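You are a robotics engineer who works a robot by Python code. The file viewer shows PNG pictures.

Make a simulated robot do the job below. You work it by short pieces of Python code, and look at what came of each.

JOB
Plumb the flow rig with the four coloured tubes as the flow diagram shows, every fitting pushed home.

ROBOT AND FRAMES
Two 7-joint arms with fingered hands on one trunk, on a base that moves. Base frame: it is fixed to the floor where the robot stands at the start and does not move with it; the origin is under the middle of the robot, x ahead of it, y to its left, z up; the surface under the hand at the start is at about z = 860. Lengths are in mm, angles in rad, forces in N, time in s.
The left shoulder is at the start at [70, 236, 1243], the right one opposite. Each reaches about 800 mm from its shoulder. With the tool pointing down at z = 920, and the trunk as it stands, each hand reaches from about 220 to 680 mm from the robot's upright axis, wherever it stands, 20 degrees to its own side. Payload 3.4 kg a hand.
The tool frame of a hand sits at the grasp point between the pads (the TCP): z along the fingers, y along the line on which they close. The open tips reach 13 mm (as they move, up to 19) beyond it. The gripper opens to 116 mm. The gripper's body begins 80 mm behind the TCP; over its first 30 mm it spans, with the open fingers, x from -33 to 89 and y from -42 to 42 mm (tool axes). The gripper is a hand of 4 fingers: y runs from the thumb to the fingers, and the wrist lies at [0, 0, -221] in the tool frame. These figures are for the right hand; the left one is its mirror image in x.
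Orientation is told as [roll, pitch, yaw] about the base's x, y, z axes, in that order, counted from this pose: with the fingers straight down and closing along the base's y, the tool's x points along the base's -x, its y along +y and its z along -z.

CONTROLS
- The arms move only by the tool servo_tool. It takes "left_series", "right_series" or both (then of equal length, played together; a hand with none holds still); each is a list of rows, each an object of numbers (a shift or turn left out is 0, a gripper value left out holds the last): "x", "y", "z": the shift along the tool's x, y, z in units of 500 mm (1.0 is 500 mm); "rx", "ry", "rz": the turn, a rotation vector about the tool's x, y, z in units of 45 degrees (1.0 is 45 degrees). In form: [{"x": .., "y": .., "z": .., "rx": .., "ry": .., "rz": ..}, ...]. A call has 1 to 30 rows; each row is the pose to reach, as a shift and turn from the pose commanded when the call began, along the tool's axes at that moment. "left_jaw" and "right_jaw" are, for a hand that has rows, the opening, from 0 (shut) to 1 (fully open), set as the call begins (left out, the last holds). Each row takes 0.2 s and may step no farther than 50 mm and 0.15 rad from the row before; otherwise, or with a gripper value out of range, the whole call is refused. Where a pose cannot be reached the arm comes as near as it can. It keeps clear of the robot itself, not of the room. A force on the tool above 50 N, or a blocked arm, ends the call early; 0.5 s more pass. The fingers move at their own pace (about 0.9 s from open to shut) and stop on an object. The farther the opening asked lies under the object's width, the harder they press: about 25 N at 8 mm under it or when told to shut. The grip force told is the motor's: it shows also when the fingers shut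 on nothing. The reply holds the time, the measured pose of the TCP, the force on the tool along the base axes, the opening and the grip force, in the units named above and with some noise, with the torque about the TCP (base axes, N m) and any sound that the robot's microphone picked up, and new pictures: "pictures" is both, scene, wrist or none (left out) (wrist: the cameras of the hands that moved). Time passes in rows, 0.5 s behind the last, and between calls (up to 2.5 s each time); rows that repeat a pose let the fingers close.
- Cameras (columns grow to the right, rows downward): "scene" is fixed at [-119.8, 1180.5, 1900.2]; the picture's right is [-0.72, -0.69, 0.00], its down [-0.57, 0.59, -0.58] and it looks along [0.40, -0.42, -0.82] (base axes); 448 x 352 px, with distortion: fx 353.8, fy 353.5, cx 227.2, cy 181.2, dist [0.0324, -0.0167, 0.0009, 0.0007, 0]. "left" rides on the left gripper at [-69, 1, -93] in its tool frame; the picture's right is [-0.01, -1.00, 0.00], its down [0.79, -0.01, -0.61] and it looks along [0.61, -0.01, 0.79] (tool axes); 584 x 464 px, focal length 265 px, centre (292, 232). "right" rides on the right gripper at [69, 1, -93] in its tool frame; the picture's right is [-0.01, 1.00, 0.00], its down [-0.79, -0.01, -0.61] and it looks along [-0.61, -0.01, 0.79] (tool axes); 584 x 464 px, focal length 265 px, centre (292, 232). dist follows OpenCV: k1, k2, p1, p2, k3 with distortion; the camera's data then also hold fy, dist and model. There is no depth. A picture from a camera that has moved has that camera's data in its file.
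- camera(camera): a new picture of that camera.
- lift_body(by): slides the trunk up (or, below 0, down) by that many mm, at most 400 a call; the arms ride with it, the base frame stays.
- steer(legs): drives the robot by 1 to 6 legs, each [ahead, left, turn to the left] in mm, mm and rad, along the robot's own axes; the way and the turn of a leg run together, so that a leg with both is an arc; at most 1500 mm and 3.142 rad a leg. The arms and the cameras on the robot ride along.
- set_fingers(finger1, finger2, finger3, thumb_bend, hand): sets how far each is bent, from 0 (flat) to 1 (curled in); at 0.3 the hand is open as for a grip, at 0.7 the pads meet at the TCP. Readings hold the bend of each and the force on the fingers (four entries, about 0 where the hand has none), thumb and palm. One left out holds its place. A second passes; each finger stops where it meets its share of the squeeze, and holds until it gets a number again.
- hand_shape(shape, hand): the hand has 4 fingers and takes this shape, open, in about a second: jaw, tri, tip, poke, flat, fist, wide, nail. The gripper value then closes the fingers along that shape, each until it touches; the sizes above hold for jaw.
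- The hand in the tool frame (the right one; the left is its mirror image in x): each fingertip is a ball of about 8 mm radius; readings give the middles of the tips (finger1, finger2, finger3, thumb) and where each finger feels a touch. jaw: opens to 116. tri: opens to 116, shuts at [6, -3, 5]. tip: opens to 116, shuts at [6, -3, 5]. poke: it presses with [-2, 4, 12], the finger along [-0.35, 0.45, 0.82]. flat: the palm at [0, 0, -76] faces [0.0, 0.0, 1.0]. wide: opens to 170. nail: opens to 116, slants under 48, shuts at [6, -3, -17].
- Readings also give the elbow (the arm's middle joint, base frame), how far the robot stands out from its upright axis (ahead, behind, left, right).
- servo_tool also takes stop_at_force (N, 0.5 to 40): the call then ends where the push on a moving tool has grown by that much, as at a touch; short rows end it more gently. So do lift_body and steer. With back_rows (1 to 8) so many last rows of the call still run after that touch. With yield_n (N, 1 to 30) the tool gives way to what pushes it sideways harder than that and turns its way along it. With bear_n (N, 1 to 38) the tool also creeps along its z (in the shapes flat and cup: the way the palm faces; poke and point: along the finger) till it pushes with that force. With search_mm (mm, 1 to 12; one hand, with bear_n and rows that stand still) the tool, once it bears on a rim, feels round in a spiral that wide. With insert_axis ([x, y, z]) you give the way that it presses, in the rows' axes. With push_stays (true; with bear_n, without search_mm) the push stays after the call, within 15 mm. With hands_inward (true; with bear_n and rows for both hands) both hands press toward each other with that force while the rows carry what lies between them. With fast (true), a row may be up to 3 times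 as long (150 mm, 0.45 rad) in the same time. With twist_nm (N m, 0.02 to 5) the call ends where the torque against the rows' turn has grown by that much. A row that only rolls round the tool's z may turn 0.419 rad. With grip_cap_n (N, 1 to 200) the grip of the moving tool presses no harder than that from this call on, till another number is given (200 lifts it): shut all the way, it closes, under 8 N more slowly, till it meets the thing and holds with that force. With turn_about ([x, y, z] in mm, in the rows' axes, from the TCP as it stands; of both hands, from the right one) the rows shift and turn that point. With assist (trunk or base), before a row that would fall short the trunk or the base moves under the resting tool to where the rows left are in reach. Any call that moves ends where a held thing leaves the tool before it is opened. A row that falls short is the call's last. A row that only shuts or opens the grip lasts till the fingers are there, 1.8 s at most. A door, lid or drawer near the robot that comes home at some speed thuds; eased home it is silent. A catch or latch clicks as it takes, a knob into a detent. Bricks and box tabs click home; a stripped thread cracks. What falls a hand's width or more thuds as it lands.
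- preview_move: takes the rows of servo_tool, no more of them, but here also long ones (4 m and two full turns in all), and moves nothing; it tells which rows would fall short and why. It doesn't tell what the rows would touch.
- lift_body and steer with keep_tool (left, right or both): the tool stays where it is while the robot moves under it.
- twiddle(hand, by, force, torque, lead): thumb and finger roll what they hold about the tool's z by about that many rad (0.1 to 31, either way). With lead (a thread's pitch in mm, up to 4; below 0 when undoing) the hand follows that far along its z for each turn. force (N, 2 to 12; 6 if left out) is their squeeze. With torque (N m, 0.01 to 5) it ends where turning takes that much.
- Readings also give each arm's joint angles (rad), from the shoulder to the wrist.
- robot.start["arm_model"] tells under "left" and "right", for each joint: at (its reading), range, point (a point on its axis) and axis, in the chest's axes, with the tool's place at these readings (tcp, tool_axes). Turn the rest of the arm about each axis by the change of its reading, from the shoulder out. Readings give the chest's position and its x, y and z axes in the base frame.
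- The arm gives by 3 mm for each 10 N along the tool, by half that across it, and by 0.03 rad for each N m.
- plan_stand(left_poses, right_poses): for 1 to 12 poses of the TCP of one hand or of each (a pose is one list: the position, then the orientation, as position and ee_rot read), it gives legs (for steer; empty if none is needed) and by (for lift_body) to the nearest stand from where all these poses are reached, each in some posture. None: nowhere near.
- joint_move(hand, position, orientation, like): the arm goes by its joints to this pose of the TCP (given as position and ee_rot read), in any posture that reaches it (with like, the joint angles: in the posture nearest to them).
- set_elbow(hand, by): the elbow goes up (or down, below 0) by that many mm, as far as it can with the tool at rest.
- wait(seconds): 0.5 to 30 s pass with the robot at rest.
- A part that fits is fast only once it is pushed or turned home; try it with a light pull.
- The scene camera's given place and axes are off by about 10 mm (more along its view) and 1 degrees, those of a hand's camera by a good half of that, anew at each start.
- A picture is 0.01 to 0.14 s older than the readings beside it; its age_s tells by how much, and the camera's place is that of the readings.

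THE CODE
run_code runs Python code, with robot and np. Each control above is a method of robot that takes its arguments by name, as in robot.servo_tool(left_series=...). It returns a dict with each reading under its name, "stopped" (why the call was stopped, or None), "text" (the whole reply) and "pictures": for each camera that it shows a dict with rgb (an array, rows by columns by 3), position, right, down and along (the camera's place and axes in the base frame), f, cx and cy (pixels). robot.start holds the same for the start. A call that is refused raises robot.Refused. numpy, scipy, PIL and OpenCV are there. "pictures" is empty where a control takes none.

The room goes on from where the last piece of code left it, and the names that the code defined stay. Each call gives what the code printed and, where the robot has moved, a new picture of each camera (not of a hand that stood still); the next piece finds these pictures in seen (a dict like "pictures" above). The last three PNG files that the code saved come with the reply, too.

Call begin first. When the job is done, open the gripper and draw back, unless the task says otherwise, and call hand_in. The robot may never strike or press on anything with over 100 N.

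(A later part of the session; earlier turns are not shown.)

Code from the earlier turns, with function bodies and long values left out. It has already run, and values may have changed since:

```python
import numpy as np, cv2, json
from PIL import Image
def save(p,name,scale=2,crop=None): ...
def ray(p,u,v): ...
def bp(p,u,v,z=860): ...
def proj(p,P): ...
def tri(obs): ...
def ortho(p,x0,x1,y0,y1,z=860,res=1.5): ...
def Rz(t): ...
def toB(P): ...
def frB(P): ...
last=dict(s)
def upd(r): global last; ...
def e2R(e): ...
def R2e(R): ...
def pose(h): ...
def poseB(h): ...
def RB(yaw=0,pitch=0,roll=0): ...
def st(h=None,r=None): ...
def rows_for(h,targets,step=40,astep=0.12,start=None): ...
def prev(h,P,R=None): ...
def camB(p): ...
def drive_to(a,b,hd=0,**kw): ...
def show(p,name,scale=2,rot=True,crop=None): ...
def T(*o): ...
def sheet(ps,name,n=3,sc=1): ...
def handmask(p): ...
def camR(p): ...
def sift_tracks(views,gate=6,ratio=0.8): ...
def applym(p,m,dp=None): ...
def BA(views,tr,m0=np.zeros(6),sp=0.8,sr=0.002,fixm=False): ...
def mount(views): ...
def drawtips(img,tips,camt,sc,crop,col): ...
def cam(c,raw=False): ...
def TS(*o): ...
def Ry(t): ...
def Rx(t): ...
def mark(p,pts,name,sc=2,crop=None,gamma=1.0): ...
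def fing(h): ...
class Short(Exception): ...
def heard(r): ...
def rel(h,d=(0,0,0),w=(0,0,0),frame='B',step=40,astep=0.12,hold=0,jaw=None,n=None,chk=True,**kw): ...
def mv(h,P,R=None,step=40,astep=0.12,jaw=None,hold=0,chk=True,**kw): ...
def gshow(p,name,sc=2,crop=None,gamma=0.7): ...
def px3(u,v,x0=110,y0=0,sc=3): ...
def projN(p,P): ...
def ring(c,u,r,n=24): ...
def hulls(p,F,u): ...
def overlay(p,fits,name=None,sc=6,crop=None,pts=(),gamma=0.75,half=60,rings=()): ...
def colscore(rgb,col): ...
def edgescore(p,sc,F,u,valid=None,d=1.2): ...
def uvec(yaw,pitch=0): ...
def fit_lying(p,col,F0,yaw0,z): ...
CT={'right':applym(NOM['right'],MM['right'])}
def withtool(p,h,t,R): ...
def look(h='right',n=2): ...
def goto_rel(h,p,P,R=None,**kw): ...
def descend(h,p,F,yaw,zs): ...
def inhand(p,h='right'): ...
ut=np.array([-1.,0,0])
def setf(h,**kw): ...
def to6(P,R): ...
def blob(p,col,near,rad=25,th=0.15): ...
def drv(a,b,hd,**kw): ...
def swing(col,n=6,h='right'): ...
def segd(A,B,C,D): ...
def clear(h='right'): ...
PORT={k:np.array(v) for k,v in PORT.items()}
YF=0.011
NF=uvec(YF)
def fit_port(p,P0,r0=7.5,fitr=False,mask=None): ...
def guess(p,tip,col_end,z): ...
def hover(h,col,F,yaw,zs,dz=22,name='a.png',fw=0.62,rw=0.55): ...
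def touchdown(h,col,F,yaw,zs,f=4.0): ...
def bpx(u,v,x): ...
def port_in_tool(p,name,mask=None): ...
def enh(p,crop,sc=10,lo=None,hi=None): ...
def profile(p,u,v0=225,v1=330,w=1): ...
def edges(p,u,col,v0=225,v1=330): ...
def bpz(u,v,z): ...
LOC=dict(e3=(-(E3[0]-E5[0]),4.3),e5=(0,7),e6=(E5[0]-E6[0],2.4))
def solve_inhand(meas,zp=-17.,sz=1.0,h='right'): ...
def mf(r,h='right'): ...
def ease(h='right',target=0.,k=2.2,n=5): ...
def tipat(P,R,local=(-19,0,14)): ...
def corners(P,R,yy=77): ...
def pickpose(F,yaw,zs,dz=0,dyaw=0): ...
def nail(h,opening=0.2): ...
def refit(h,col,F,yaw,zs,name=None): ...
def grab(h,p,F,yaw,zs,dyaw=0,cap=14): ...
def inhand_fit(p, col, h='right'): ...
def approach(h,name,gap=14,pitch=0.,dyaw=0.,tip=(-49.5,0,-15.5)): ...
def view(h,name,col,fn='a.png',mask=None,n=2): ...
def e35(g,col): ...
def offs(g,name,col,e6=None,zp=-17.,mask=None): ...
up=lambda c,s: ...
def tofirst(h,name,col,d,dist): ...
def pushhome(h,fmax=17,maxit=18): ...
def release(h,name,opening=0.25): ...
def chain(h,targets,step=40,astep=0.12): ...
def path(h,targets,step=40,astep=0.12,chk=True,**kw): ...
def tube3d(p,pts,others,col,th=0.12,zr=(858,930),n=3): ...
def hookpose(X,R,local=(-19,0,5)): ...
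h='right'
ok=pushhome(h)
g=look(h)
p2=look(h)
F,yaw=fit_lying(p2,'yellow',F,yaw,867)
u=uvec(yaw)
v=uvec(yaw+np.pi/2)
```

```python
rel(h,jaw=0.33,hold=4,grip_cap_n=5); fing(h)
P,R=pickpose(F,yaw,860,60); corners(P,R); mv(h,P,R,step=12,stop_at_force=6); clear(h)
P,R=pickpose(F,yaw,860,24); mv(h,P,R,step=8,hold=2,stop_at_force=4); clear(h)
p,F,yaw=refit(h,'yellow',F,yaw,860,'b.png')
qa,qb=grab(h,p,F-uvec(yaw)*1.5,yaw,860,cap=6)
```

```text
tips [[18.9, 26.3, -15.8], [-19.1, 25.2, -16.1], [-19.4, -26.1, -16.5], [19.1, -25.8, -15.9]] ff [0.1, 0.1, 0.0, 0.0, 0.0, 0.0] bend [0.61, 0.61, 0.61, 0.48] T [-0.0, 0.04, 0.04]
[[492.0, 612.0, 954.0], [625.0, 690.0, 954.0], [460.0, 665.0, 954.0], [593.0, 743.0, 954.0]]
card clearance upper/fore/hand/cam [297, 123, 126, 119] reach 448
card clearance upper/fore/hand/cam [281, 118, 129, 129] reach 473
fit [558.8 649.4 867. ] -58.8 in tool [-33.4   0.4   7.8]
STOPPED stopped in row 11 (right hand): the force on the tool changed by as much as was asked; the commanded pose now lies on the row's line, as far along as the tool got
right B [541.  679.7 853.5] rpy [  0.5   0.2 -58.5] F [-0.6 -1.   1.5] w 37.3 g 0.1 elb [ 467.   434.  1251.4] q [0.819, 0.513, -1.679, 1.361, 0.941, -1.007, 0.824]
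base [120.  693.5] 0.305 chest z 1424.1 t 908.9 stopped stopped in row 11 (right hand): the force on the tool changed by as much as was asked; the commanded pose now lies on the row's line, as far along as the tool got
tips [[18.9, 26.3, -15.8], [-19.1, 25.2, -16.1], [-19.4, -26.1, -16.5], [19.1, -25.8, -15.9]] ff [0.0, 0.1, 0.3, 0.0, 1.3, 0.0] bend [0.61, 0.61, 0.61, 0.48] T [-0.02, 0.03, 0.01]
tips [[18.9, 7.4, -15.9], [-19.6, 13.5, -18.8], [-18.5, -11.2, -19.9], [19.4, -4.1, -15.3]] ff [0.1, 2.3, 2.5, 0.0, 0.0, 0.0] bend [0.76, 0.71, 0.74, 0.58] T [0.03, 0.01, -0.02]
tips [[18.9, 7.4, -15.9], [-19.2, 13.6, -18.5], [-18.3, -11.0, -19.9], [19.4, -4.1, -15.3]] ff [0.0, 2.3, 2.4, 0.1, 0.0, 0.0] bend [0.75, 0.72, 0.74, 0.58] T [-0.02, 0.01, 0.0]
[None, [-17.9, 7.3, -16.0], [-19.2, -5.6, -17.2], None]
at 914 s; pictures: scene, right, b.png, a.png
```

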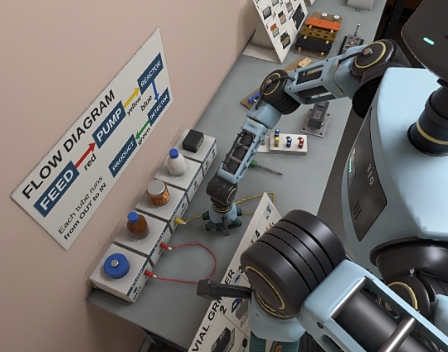

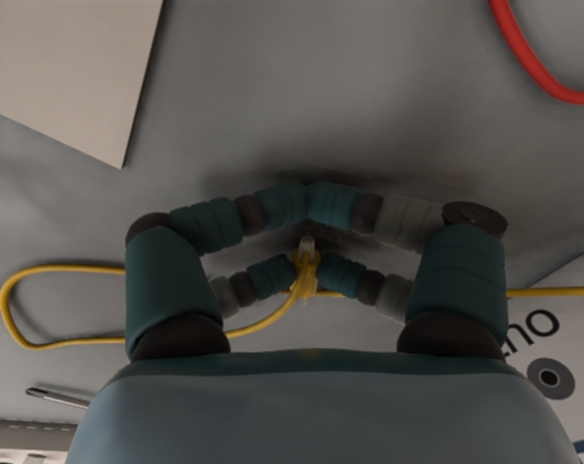

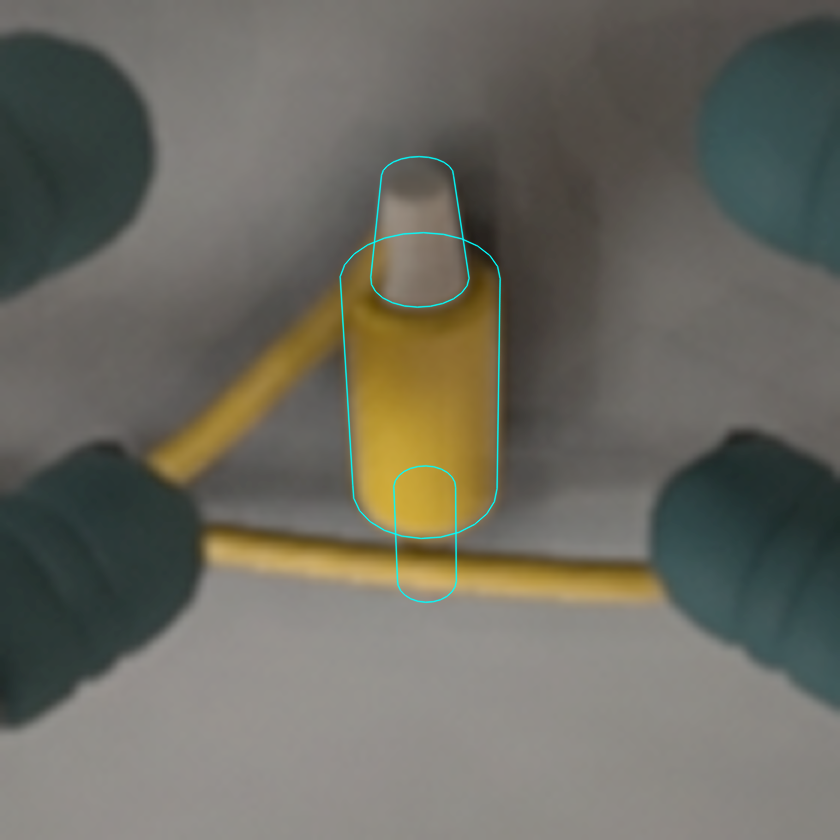

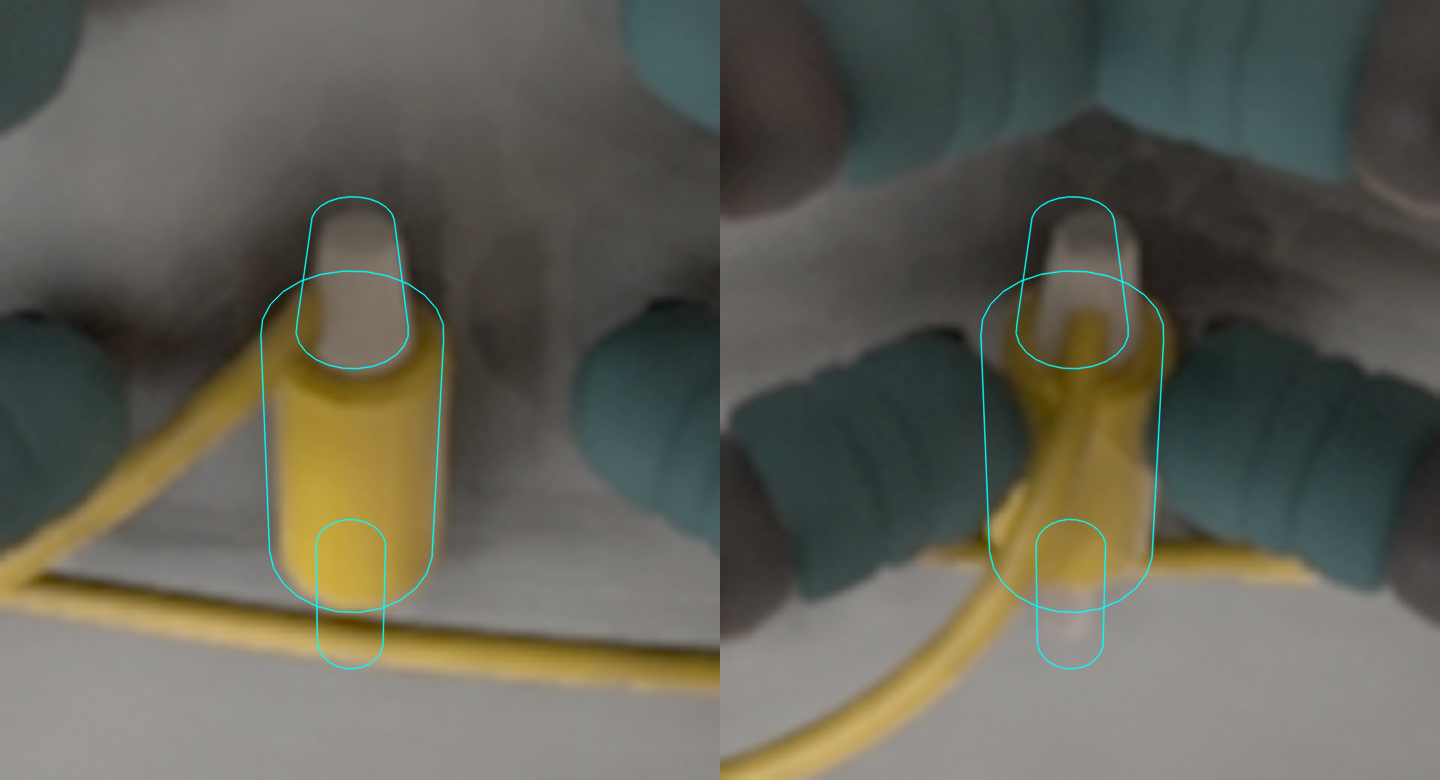

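```python
P0,R0=poseB(h); pin=P0+R0@[-19,0,-16]; print(pin)
yw=np.radians(-5); R=RB(yw); P=np.array([548,690,pin[2]])-R@[-19,0,-16]
mv(h,P,R,step=5,astep=0.07,hold=1,stop_at_force=4); clear(h)
g0=look(h,1)
r=rel(h,(0,0,12),frame='T',step=0.7,stop_at_force=2.5,chk=False); st(h)
rel(h,jaw=0.22,hold=5,grip_cap_n=5,chk=False); g1=look(h,1)
rel(h,(0,0,20),step=2,hold=1)
g2=look(h); sheet([g0,g1,g2],'a.png',3,1)
```

```text
[551.  663.5 874.9]
card clearance upper/fore/hand/cam [264, 107, 122, 121] reach 482
STOPPED stopped in row 13 (right hand): the force on the tool changed by as much as was asked; the commanded pose now lies on the row's line, as far along as the tool got
right B [528.1 692.1 852.7] rpy [ 0.1  0.2 -5.1] F [ 0.3 -0.8  1.6] w 0.1 g 5.2 elb [ 479.3  451.4 1264. ] q [0.915, 0.464, -1.834, 1.365, 1.009, -0.958, -0.014]
base [120.  693.5] 0.305 chest z 1424.1 t 920.0 stopped stopped in row 13 (right hand): the force on the tool changed by as much as was asked; the commanded pose now lies on the row's line, as far along as the tool got
at 924 s; pictures: scene, right, a.png
```

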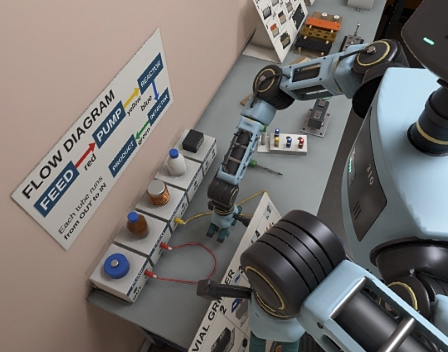

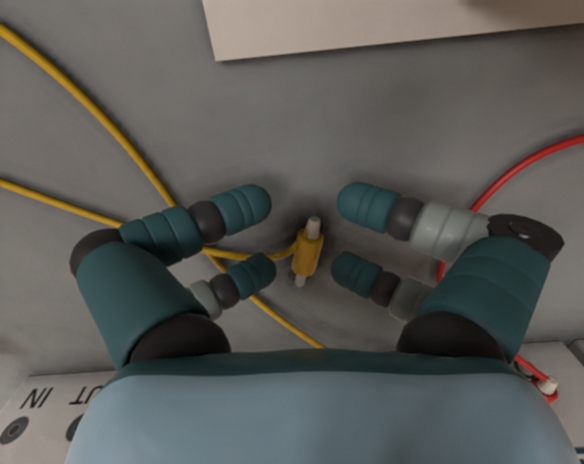

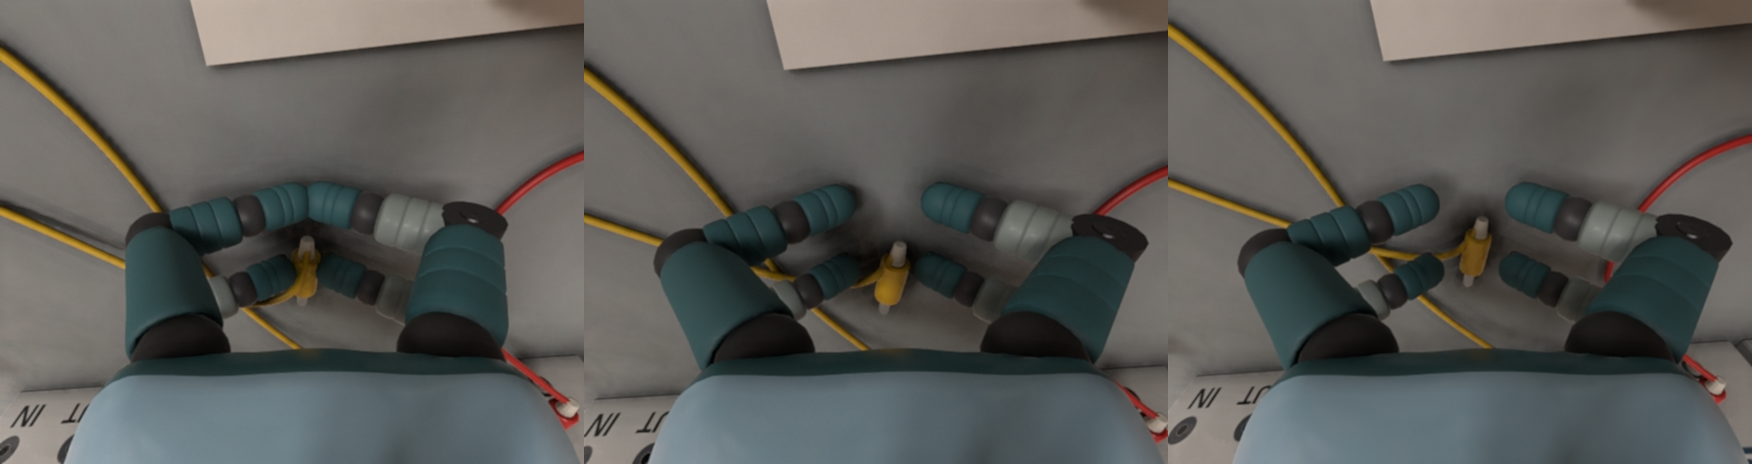

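```python
upd(robot.wait(seconds=4))
rel(h,(0,0,14),step=7,hold=1,jaw=0.45)
P0,R0=poseB(h); p=look(h,3)
F,yaw=guess(p,(299,274),(314,203),867)
F,yaw=fit_lying(p,'yellow',P0+R0@[-36,2,0],np.radians(-15),867); print(F,np.degrees(yaw))
overlay(p,[(F,uvec(yaw))],'a.png',6,half=80); gshow(p,'b.png',2)
```

```text
[568.5 688.  867. ] -14.255296543173651
at 929 s; pictures: scene, right, a.png, b.png
```

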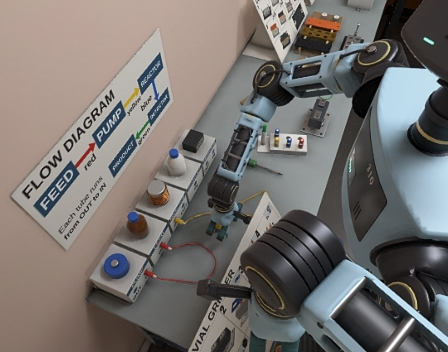

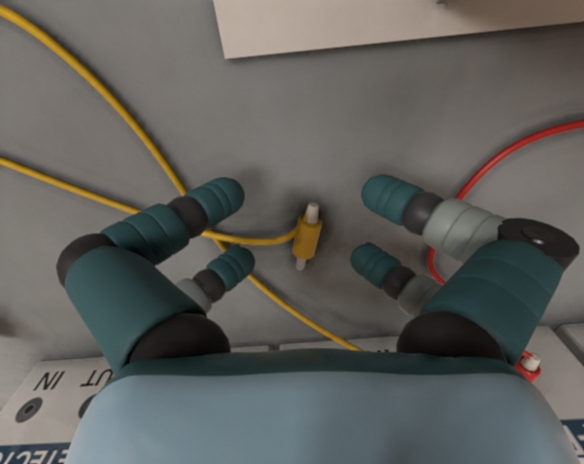

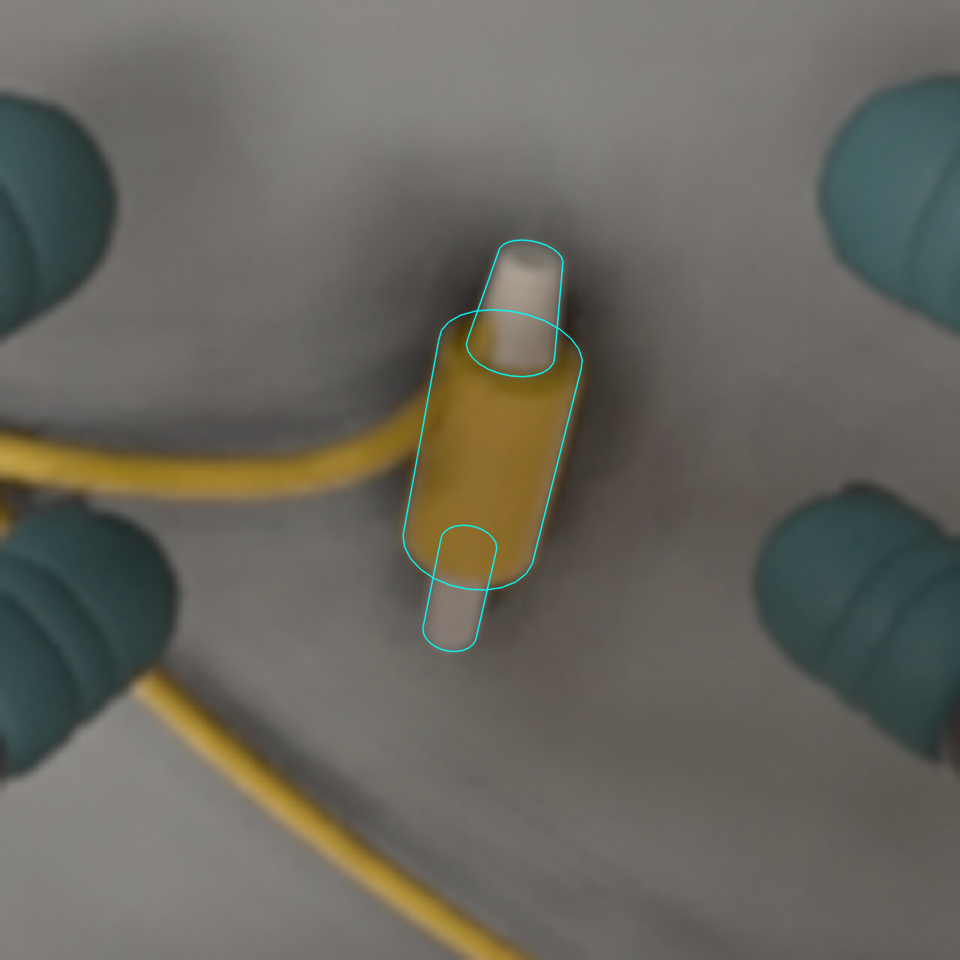

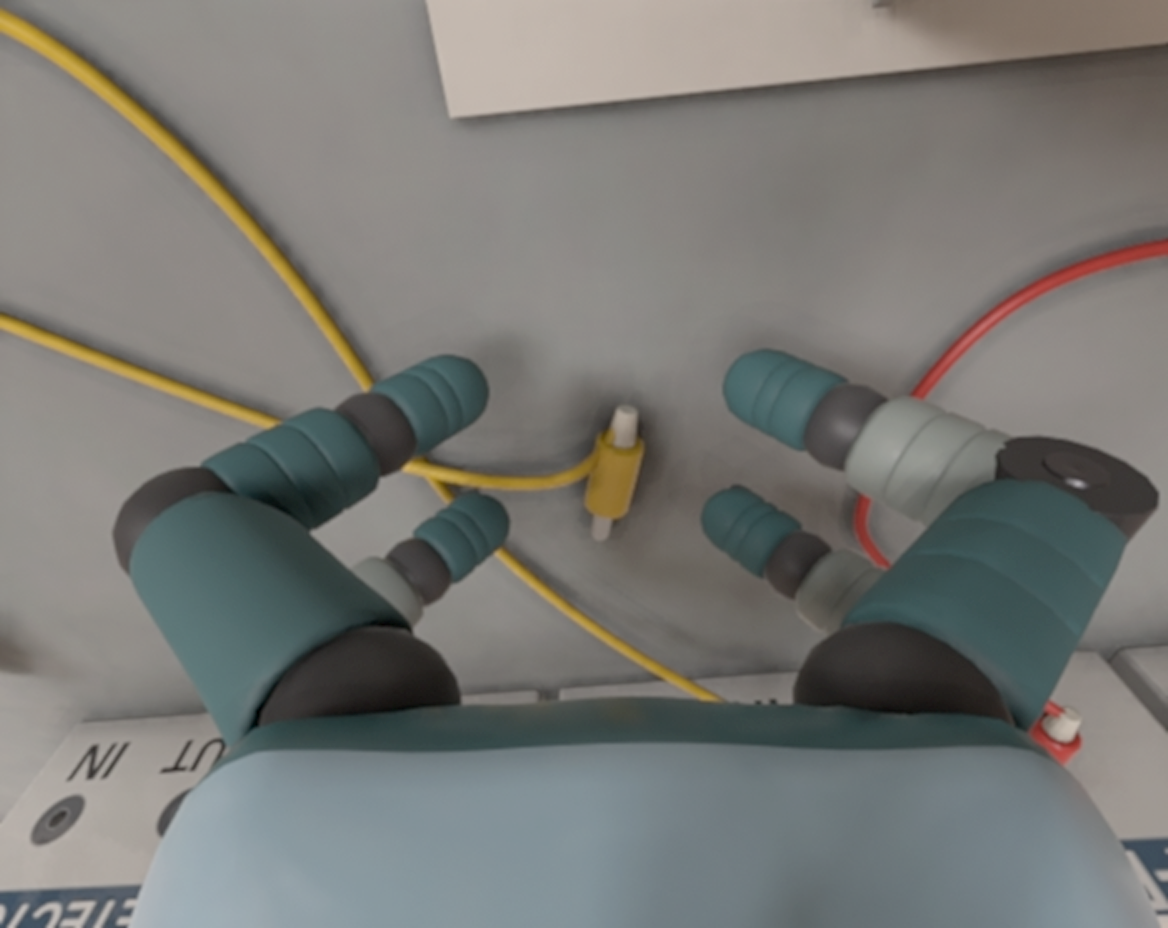

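```python
u=uvec(yaw); v=uvec(yaw+np.pi/2)
for px in [(590,466),(560,480),(520,484),(470,478),(420,466),(270,422),(150,378),None,(368,385),(440,492),(505,558),(600,632),(700,692)]:
    if px is None: print(); continue
    X=bp(p,px[0]/2,px[1]/2,864); print(px,X[:2],round((X-F)@u,1),round((X-F)@v,1))
```

```text
(590, 466) [554.6 684.4] -12.5 -7.0
(560, 480) [559.  674.5] -5.9 -15.5
(520, 484) [559.2 661.8] -2.6 -27.7
(470, 478) [555.  646.8] -2.9 -43.3
(420, 466) [548.7 632.8] -5.6 -58.4
(270, 422) [528.3 594.8] -16.0 -100.3
(150, 378) [511.2 569.1] -26.2 -129.4

(368, 385) [520.  626.9] -32.0 -71.2
(440, 492) [559.5 636. ] 4.1 -52.7
(505, 558) [591.6 650.4] 31.6 -30.8
(600, 632) [638.1 679.6] 69.5 8.9
(700, 692) [687.7 720.2] 107.6 60.5
at 929 s; pictures: none, as the robot has not moved
```

```python
mv(h,(595,700,1010),RB(yaw),step=15); clear(h)
drv(95,780,0.42,keep_tool='right',stop_at_force=10); st(h); clear(h)
drv(78,870,np.radians(30),keep_tool='right',stop_at_force=10); st(); clear(h)
```

```text
card clearance upper/fore/hand/cam [322, 205, 177, 111] reach 442
base [ 95.  776.1] 24.1 None
right B [ 596.6  701.7 1009.5] rpy [  0.1   0.1 -14.1] F [-0.3 -0.1  0.6] w 52.3 g 0.1 elb [ 483.   447.8 1353.6] q [1.148, 1.052, -1.665, 1.81, 1.239, -1.178, -0.072]
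base [ 95.  776.1] 0.421 chest z 1423.7 t 935.4 stopped None
card clearance upper/fore/hand/cam [304, 205, 179, 113] reach 406
base [ 81.4 872.8] 30.0 None
left B [ 185.2 1229.5 1391.2] rpy [-0.   0.1 29.9] F [-0.6 -0.3 -0.4] w 115.9 g 0.0 elb [-118.3 1270.5 1596.8] q [0.4, 2.243, 0.241, 2.36, -0.653, 1.552, -0.85]
right B [ 597.   701.4 1009.4] rpy [  0.2   0.1 -14.1] F [ 0.3  0.6 -0.4] w 52.3 g 0.0 elb [ 439.7  494.3 1390.2] q [1.063, 1.457, -1.655, 1.887, 1.309, -1.031, -0.298]
base [ 81.4 872.8] 0.524 chest z 1424.0 t 939.1 stopped None
card clearance upper/fore/hand/cam [296, 203, 179, 114] reach 389
at 939 s; pictures: scene, right, left
```

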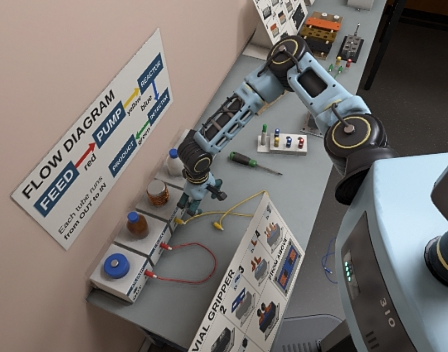

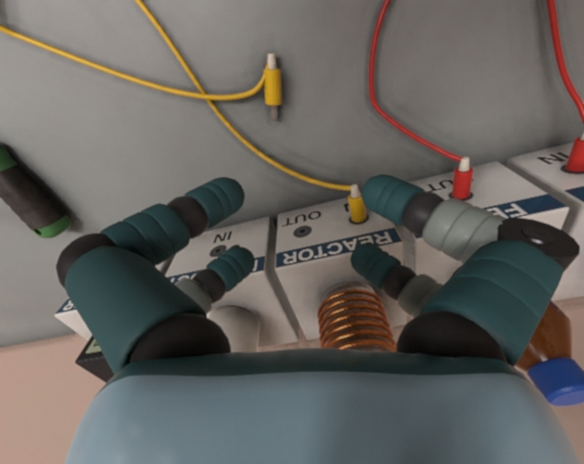

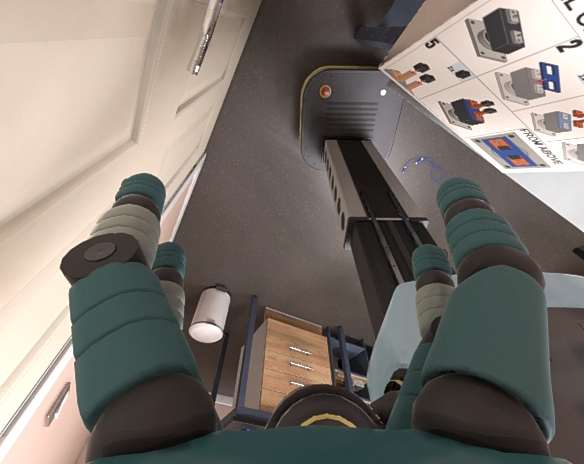

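```python
def bpx(u_,v_,x):
    o,d=ray(CT['right'],u_,v_); return o+d*(x-o[0])/d[0]
for nm,px,x in [('tip1',(322,207),19),('j1',(367,215),19),('mid',(415,222),19),('kn',(478,228),19),('tip3',(278,269),-19),('j3',(238,290),-19),('mid3',(220,298),-19),('j2',(367,288),-19),('mid2',(392,300),-19)]:
    print(nm,bpx(*px,x))
Image.fromarray(enh(g,(110,170,520,360),4)).save('a.png')
P,R=pickpose(F,yaw,860,20)
Rn=RB(YF); Pn=PORT['pout']-Rn@np.array([-34.5,0,-15.5])
chain(h,[(P,R),(P-[0,0,20],R),(np.array([580,720,930]),Rn),(np.array([590,970,930]),Rn),(Pn,Rn)],step=28)
```

```text
tip1 [ 19.    6.6 -19.6]
j1 [ 19.   22.3 -25.7]
mid [ 19.   37.7 -30.6]
kn [ 19.   57.  -34.7]
tip3 [-19.  -12.3 -14.3]
j3 [-19.  -29.7 -26.9]
mid3 [-19.  -36.8 -31.3]
j2 [-19.   27.7 -27. ]
mid2 [-19.   36.7 -33.7]
23 every row is in reach
at 939 s; pictures: scene, a.png
```

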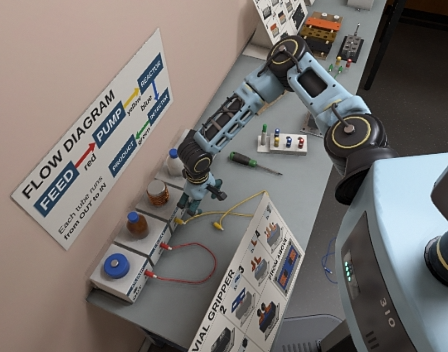

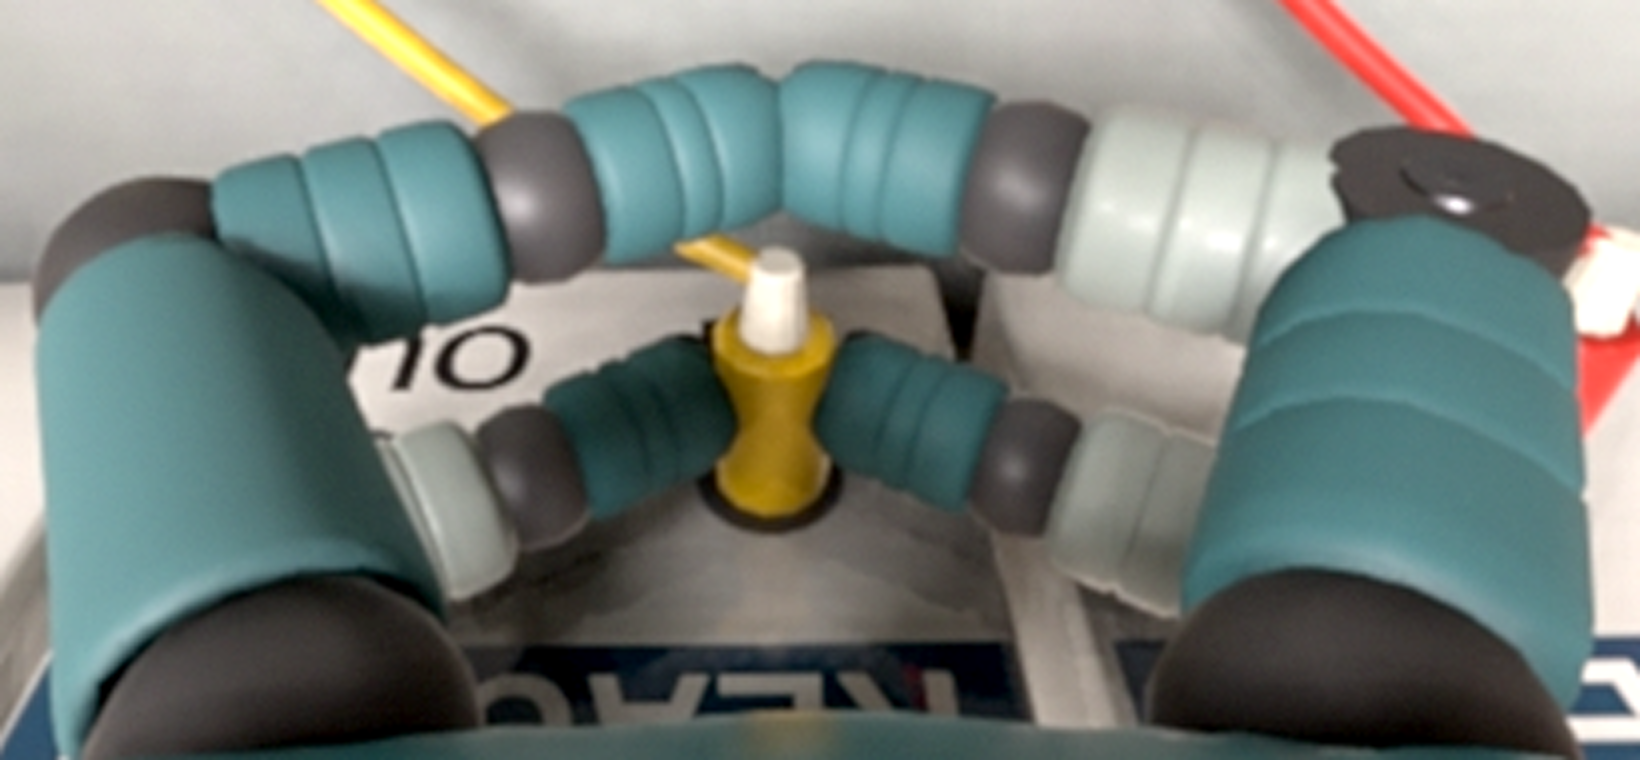

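```python
rel(h,jaw=0.2,hold=3,grip_cap_n=5)
P,R=pickpose(F,yaw,860,100); mv(h,P,R,step=12,stop_at_force=6); clear(h)
P,R=pickpose(F,yaw,860,55); mv(h,P,R,step=12,stop_at_force=5); clear(h)
P,R=pickpose(F,yaw,860,20); mv(h,P,R,step=8,hold=2,stop_at_force=4); clear(h)
p,F,yaw=refit(h,'yellow',F,yaw,860,'b.png')
qa,qb=grab(h,p,F-uvec(yaw)*2,yaw,860,cap=14)
```

```text
card clearance upper/fore/hand/cam [291, 125, 116, 80] reach 372
card clearance upper/fore/hand/cam [273, 114, 119, 103] reach 405
card clearance upper/fore/hand/cam [249, 102, 120, 118] reach 430
fit [566.3 688.1 867. ] -13.8 in tool [-33.8   2.    4.2]
STOPPED stopped in row 13 (right hand): the force on the tool changed by as much as was asked; the commanded pose now lies on the row's line, as far along as the tool got
right B [532.  697.3 851.8] rpy [ -0.2   0.  -13.7] F [1.  0.9 2.4] w 23.0 g 0.0 elb [ 457.3  536.  1323.6] q [0.754, 1.164, -1.782, 1.604, 1.031, -0.663, -0.063]
base [ 81.4 872.8] 0.524 chest z 1423.2 t 953.7 stopped stopped in row 13 (right hand): the force on the tool changed by as much as was asked; the commanded pose now lies on the row's line, as far along as the tool got
tips [[19.0, 19.4, -17.3], [-19.2, 19.7, -18.0], [-18.7, -18.7, -17.7], [19.0, -19.8, -16.9]] ff [1.1, 0.1, 0.1, 0.0, 1.5, 0.0] bend [0.67, 0.67, 0.67, 0.48] T [0.0, 0.04, 0.0]
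tips [[19.1, 5.9, -15.5], [-19.4, 16.2, -17.2], [-19.1, -9.9, -17.8], [19.3, -4.2, -16.2]] ff [0.0, 3.5, 0.6, 0.0, 0.0, 0.1] bend [0.76, 0.7, 0.74, 0.57] T [0.04, 0.0, -0.01]
tips [[19.1, 5.9, -15.5], [-19.5, 15.1, -18.3], [-18.2, -7.9, -19.0], [19.6, -4.1, -16.8]] ff [0.0, 9.8, 7.1, 0.0, 0.0, 0.1] bend [0.76, 0.71, 0.75, 0.58] T [-0.01, -0.01, -0.01]
[None, [-19.1, 10.4, -16.3], [-18.0, -2.4, -16.0], None]
at 957 s; pictures: scene, right, b.png, a.png
```

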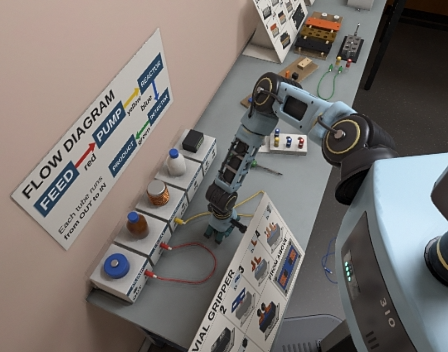

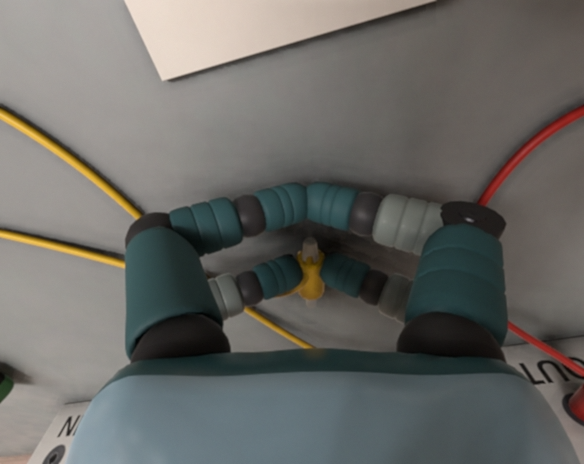

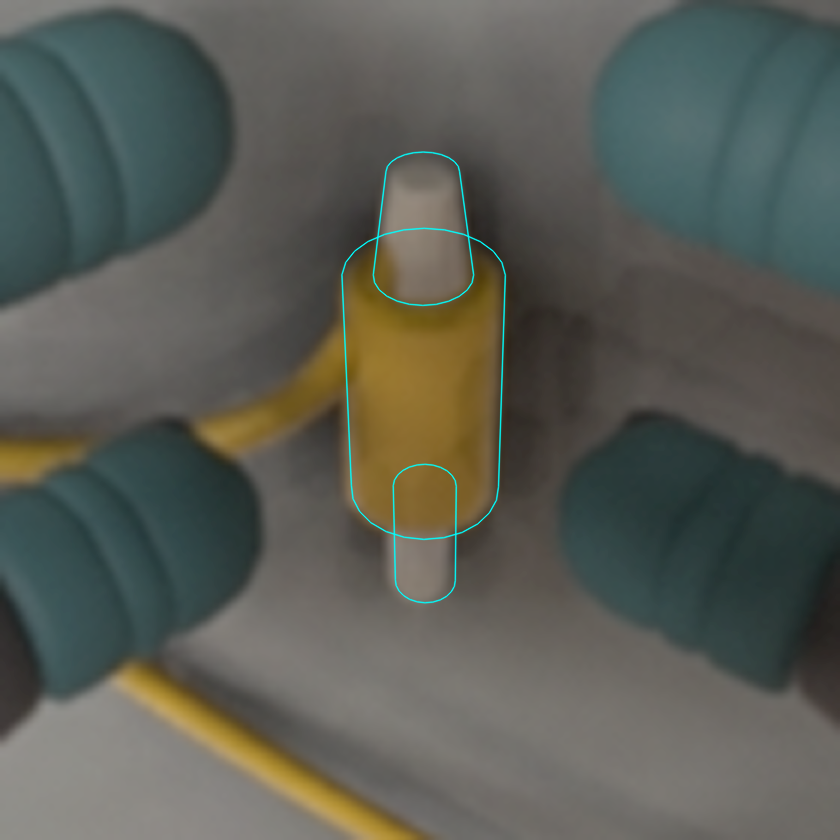

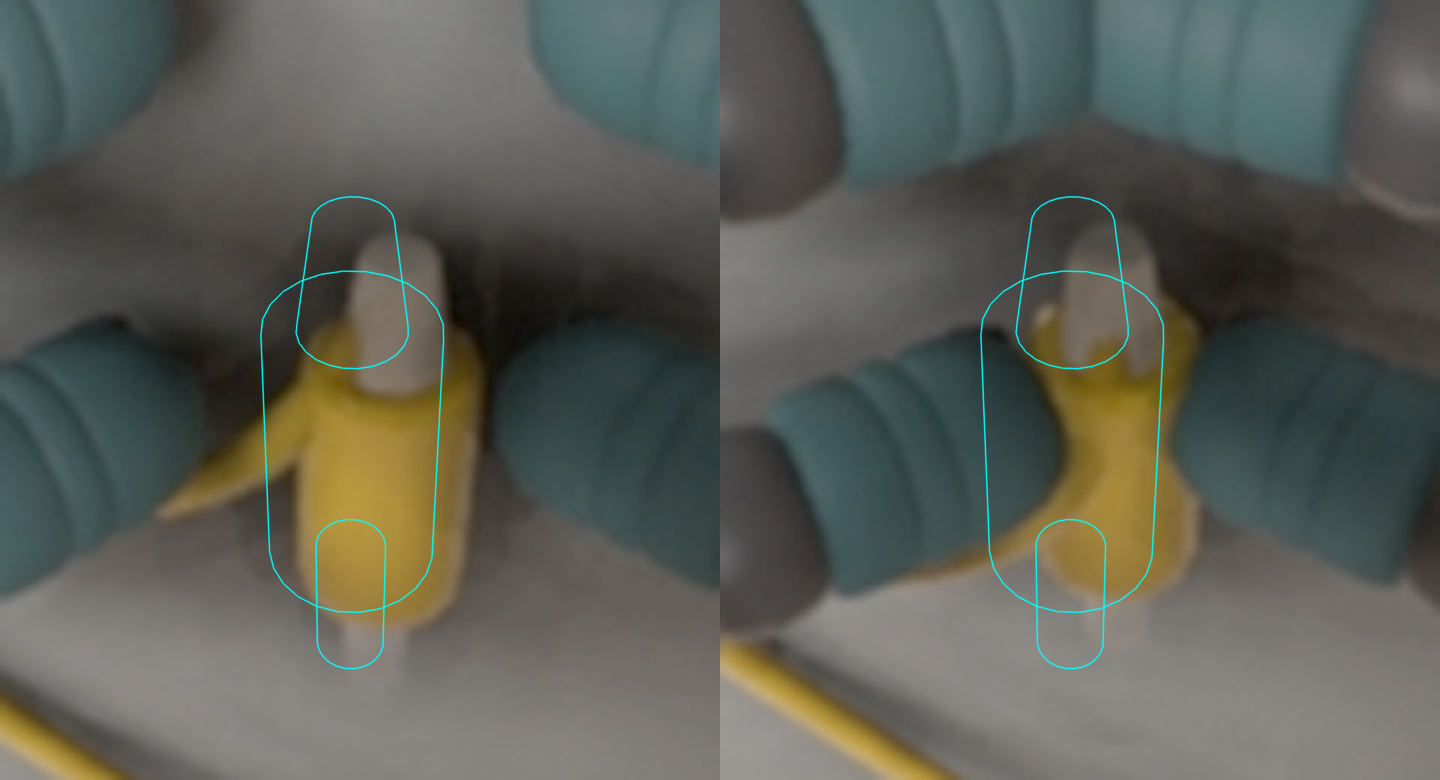

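```python
qs=[]
mv(h,(550,705,885),RB(YF),step=8,stop_at_force=5); qs.append(look(h)); fing(h); clear(h)
mv(h,(565,760,900),RB(YF),step=10,stop_at_force=5); qs.append(look(h)); fing(h); clear(h); print(last['right_touch'])
Image.fromarray(np.hstack([overlay(inhand(q,h),[(np.array([-36.,3.7,-15.]),ut)],None,6,crop=(245,200,365,330),gamma=.65) for q in qs])).save('a.png')
```

```text
tips [[19.1, 5.9, -15.5], [-19.5, 15.1, -18.3], [-18.2, -7.9, -19.0], [19.6, -4.1, -16.8]] ff [0.0, 9.5, 6.8, 0.0, 0.0, 0.1] bend [0.76, 0.71, 0.75, 0.58] T [0.01, -0.01, 0.01]
card clearance upper/fore/hand/cam [253, 118, 132, 124] reach 428
tips [[19.1, 5.9, -15.5], [-19.5, 15.1, -18.3], [-18.2, -7.9, -19.0], [19.6, -4.1, -16.8]] ff [0.0, 9.2, 6.7, 0.0, 0.1, 0.0] bend [0.76, 0.71, 0.76, 0.58] T [0.0, 0.0, -0.01]
card clearance upper/fore/hand/cam [236, 133, 146, 131] reach 436
[None, [-18.9, 10.4, -15.5], [-16.9, -3.1, -15.8], None]
at 962 s; pictures: scene, right, a.png
```

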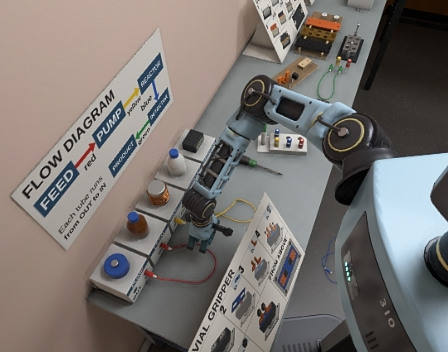

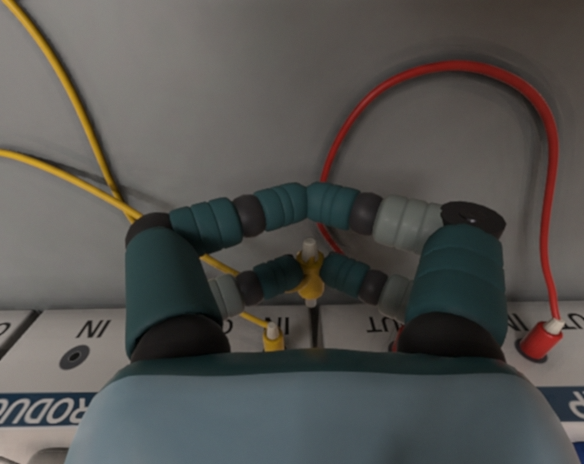

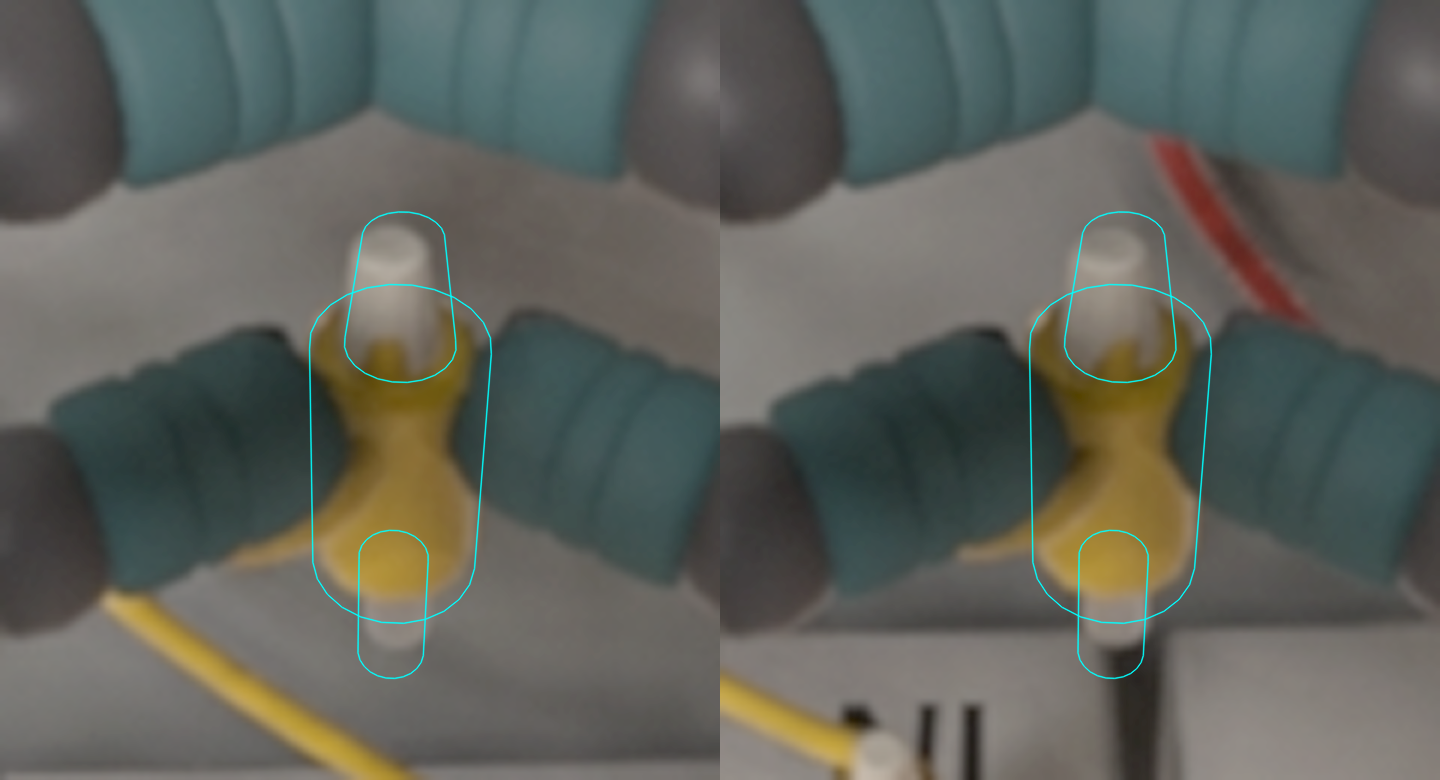

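```python
mv(h,(575,900,925),RB(YF),step=14,stop_at_force=5); clear(h)
mv(h,(590,976,915),RB(YF,pitch=-0.08),step=12,stop_at_force=5); clear(h)
R=RB(YF,pitch=-0.12); P=PORT['pout']-NF*14-R@np.array([-50,3.7,-12.])
mv(h,P,R,step=6,hold=2,stop_at_force=3); st(h); clear(h); fing(h)
g=look(h,3); c,ct,sco=port_in_tool(g,'pout',up); print(c,ct,sco,projN(g,c))
e=edges(g,311.5,'yellow',230,325); print('col',[(float(a),b) for a,b in e['col']],'lum',[(float(a),b) for a,b in e['lum'] if abs(b)>0.05])
im=enh(g,(270,228,350,345),8)
for v_ in range(230,345,10): cv2.line(im,(0,int((v_-228)*8)),(12,int((v_-228)*8)),(0,255,255),1); cv2.putText(im,str(v_),(14,int((v_-228)*8)+4),0,0.4,(0,255,255))
Image.fromarray(np.hstack([im,cv2.resize(g['rgb'],(1178,936))])).save('a.png'); print(LOC)
```

```text
card clearance upper/fore/hand/cam [199, 145, 145, 117] reach 461
card clearance upper/fore/hand/cam [181, 136, 145, 128] reach 508
right B [616.7 974.  885.3] rpy [ 0.1 -6.8  0.5] F [ 0.6 -0.3  0. ] w 0.0 g 4.3 elb [ 488.2  737.9 1274.5] q [0.977, 0.41, -1.67, 1.037, 1.091, -0.984, -0.234]
base [ 81.4 872.8] 0.524 chest z 1423.9 t 974.7 stopped None
card clearance upper/fore/hand/cam [164, 131, 161, 156] reach 533
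tips [[19.1, 7.0, -15.5], [-19.5, 15.1, -18.3], [-19.2, -7.1, -17.2], [19.6, -4.3, -15.9]] ff [0.0, 2.7, 2.2, 0.0, 0.0, 0.0] bend [0.76, 0.71, 0.75, 0.57] T [0.0, 0.0, 0.0]
[677.7 980.6 903. ] [-63.9   5.7 -10. ] 0.6888377070426941 [312.6 316.9]
col [(255.3, 0.03), (261.9, 0.04), (292.9, -0.06)] lum [(236.6, -0.12), (244.2, 0.09), (254.4, -0.08), (256.7, -0.08), (261.6, -0.1), (264.5, 0.15), (267.8, 0.06), (294.1, -0.13), (302.5, -0.37), (309.1, 0.19), (311.7, -0.39), (316.6, -0.06), (320.4, 0.41), (323.2, -0.11)]
{'e3': (np.float64(-23.208494537817515), 4.3), 'e5': (0, 7), 'e6': (np.float64(15.068518086019608), 2.4)}
at 975 s; pictures: scene, right, a.png
```

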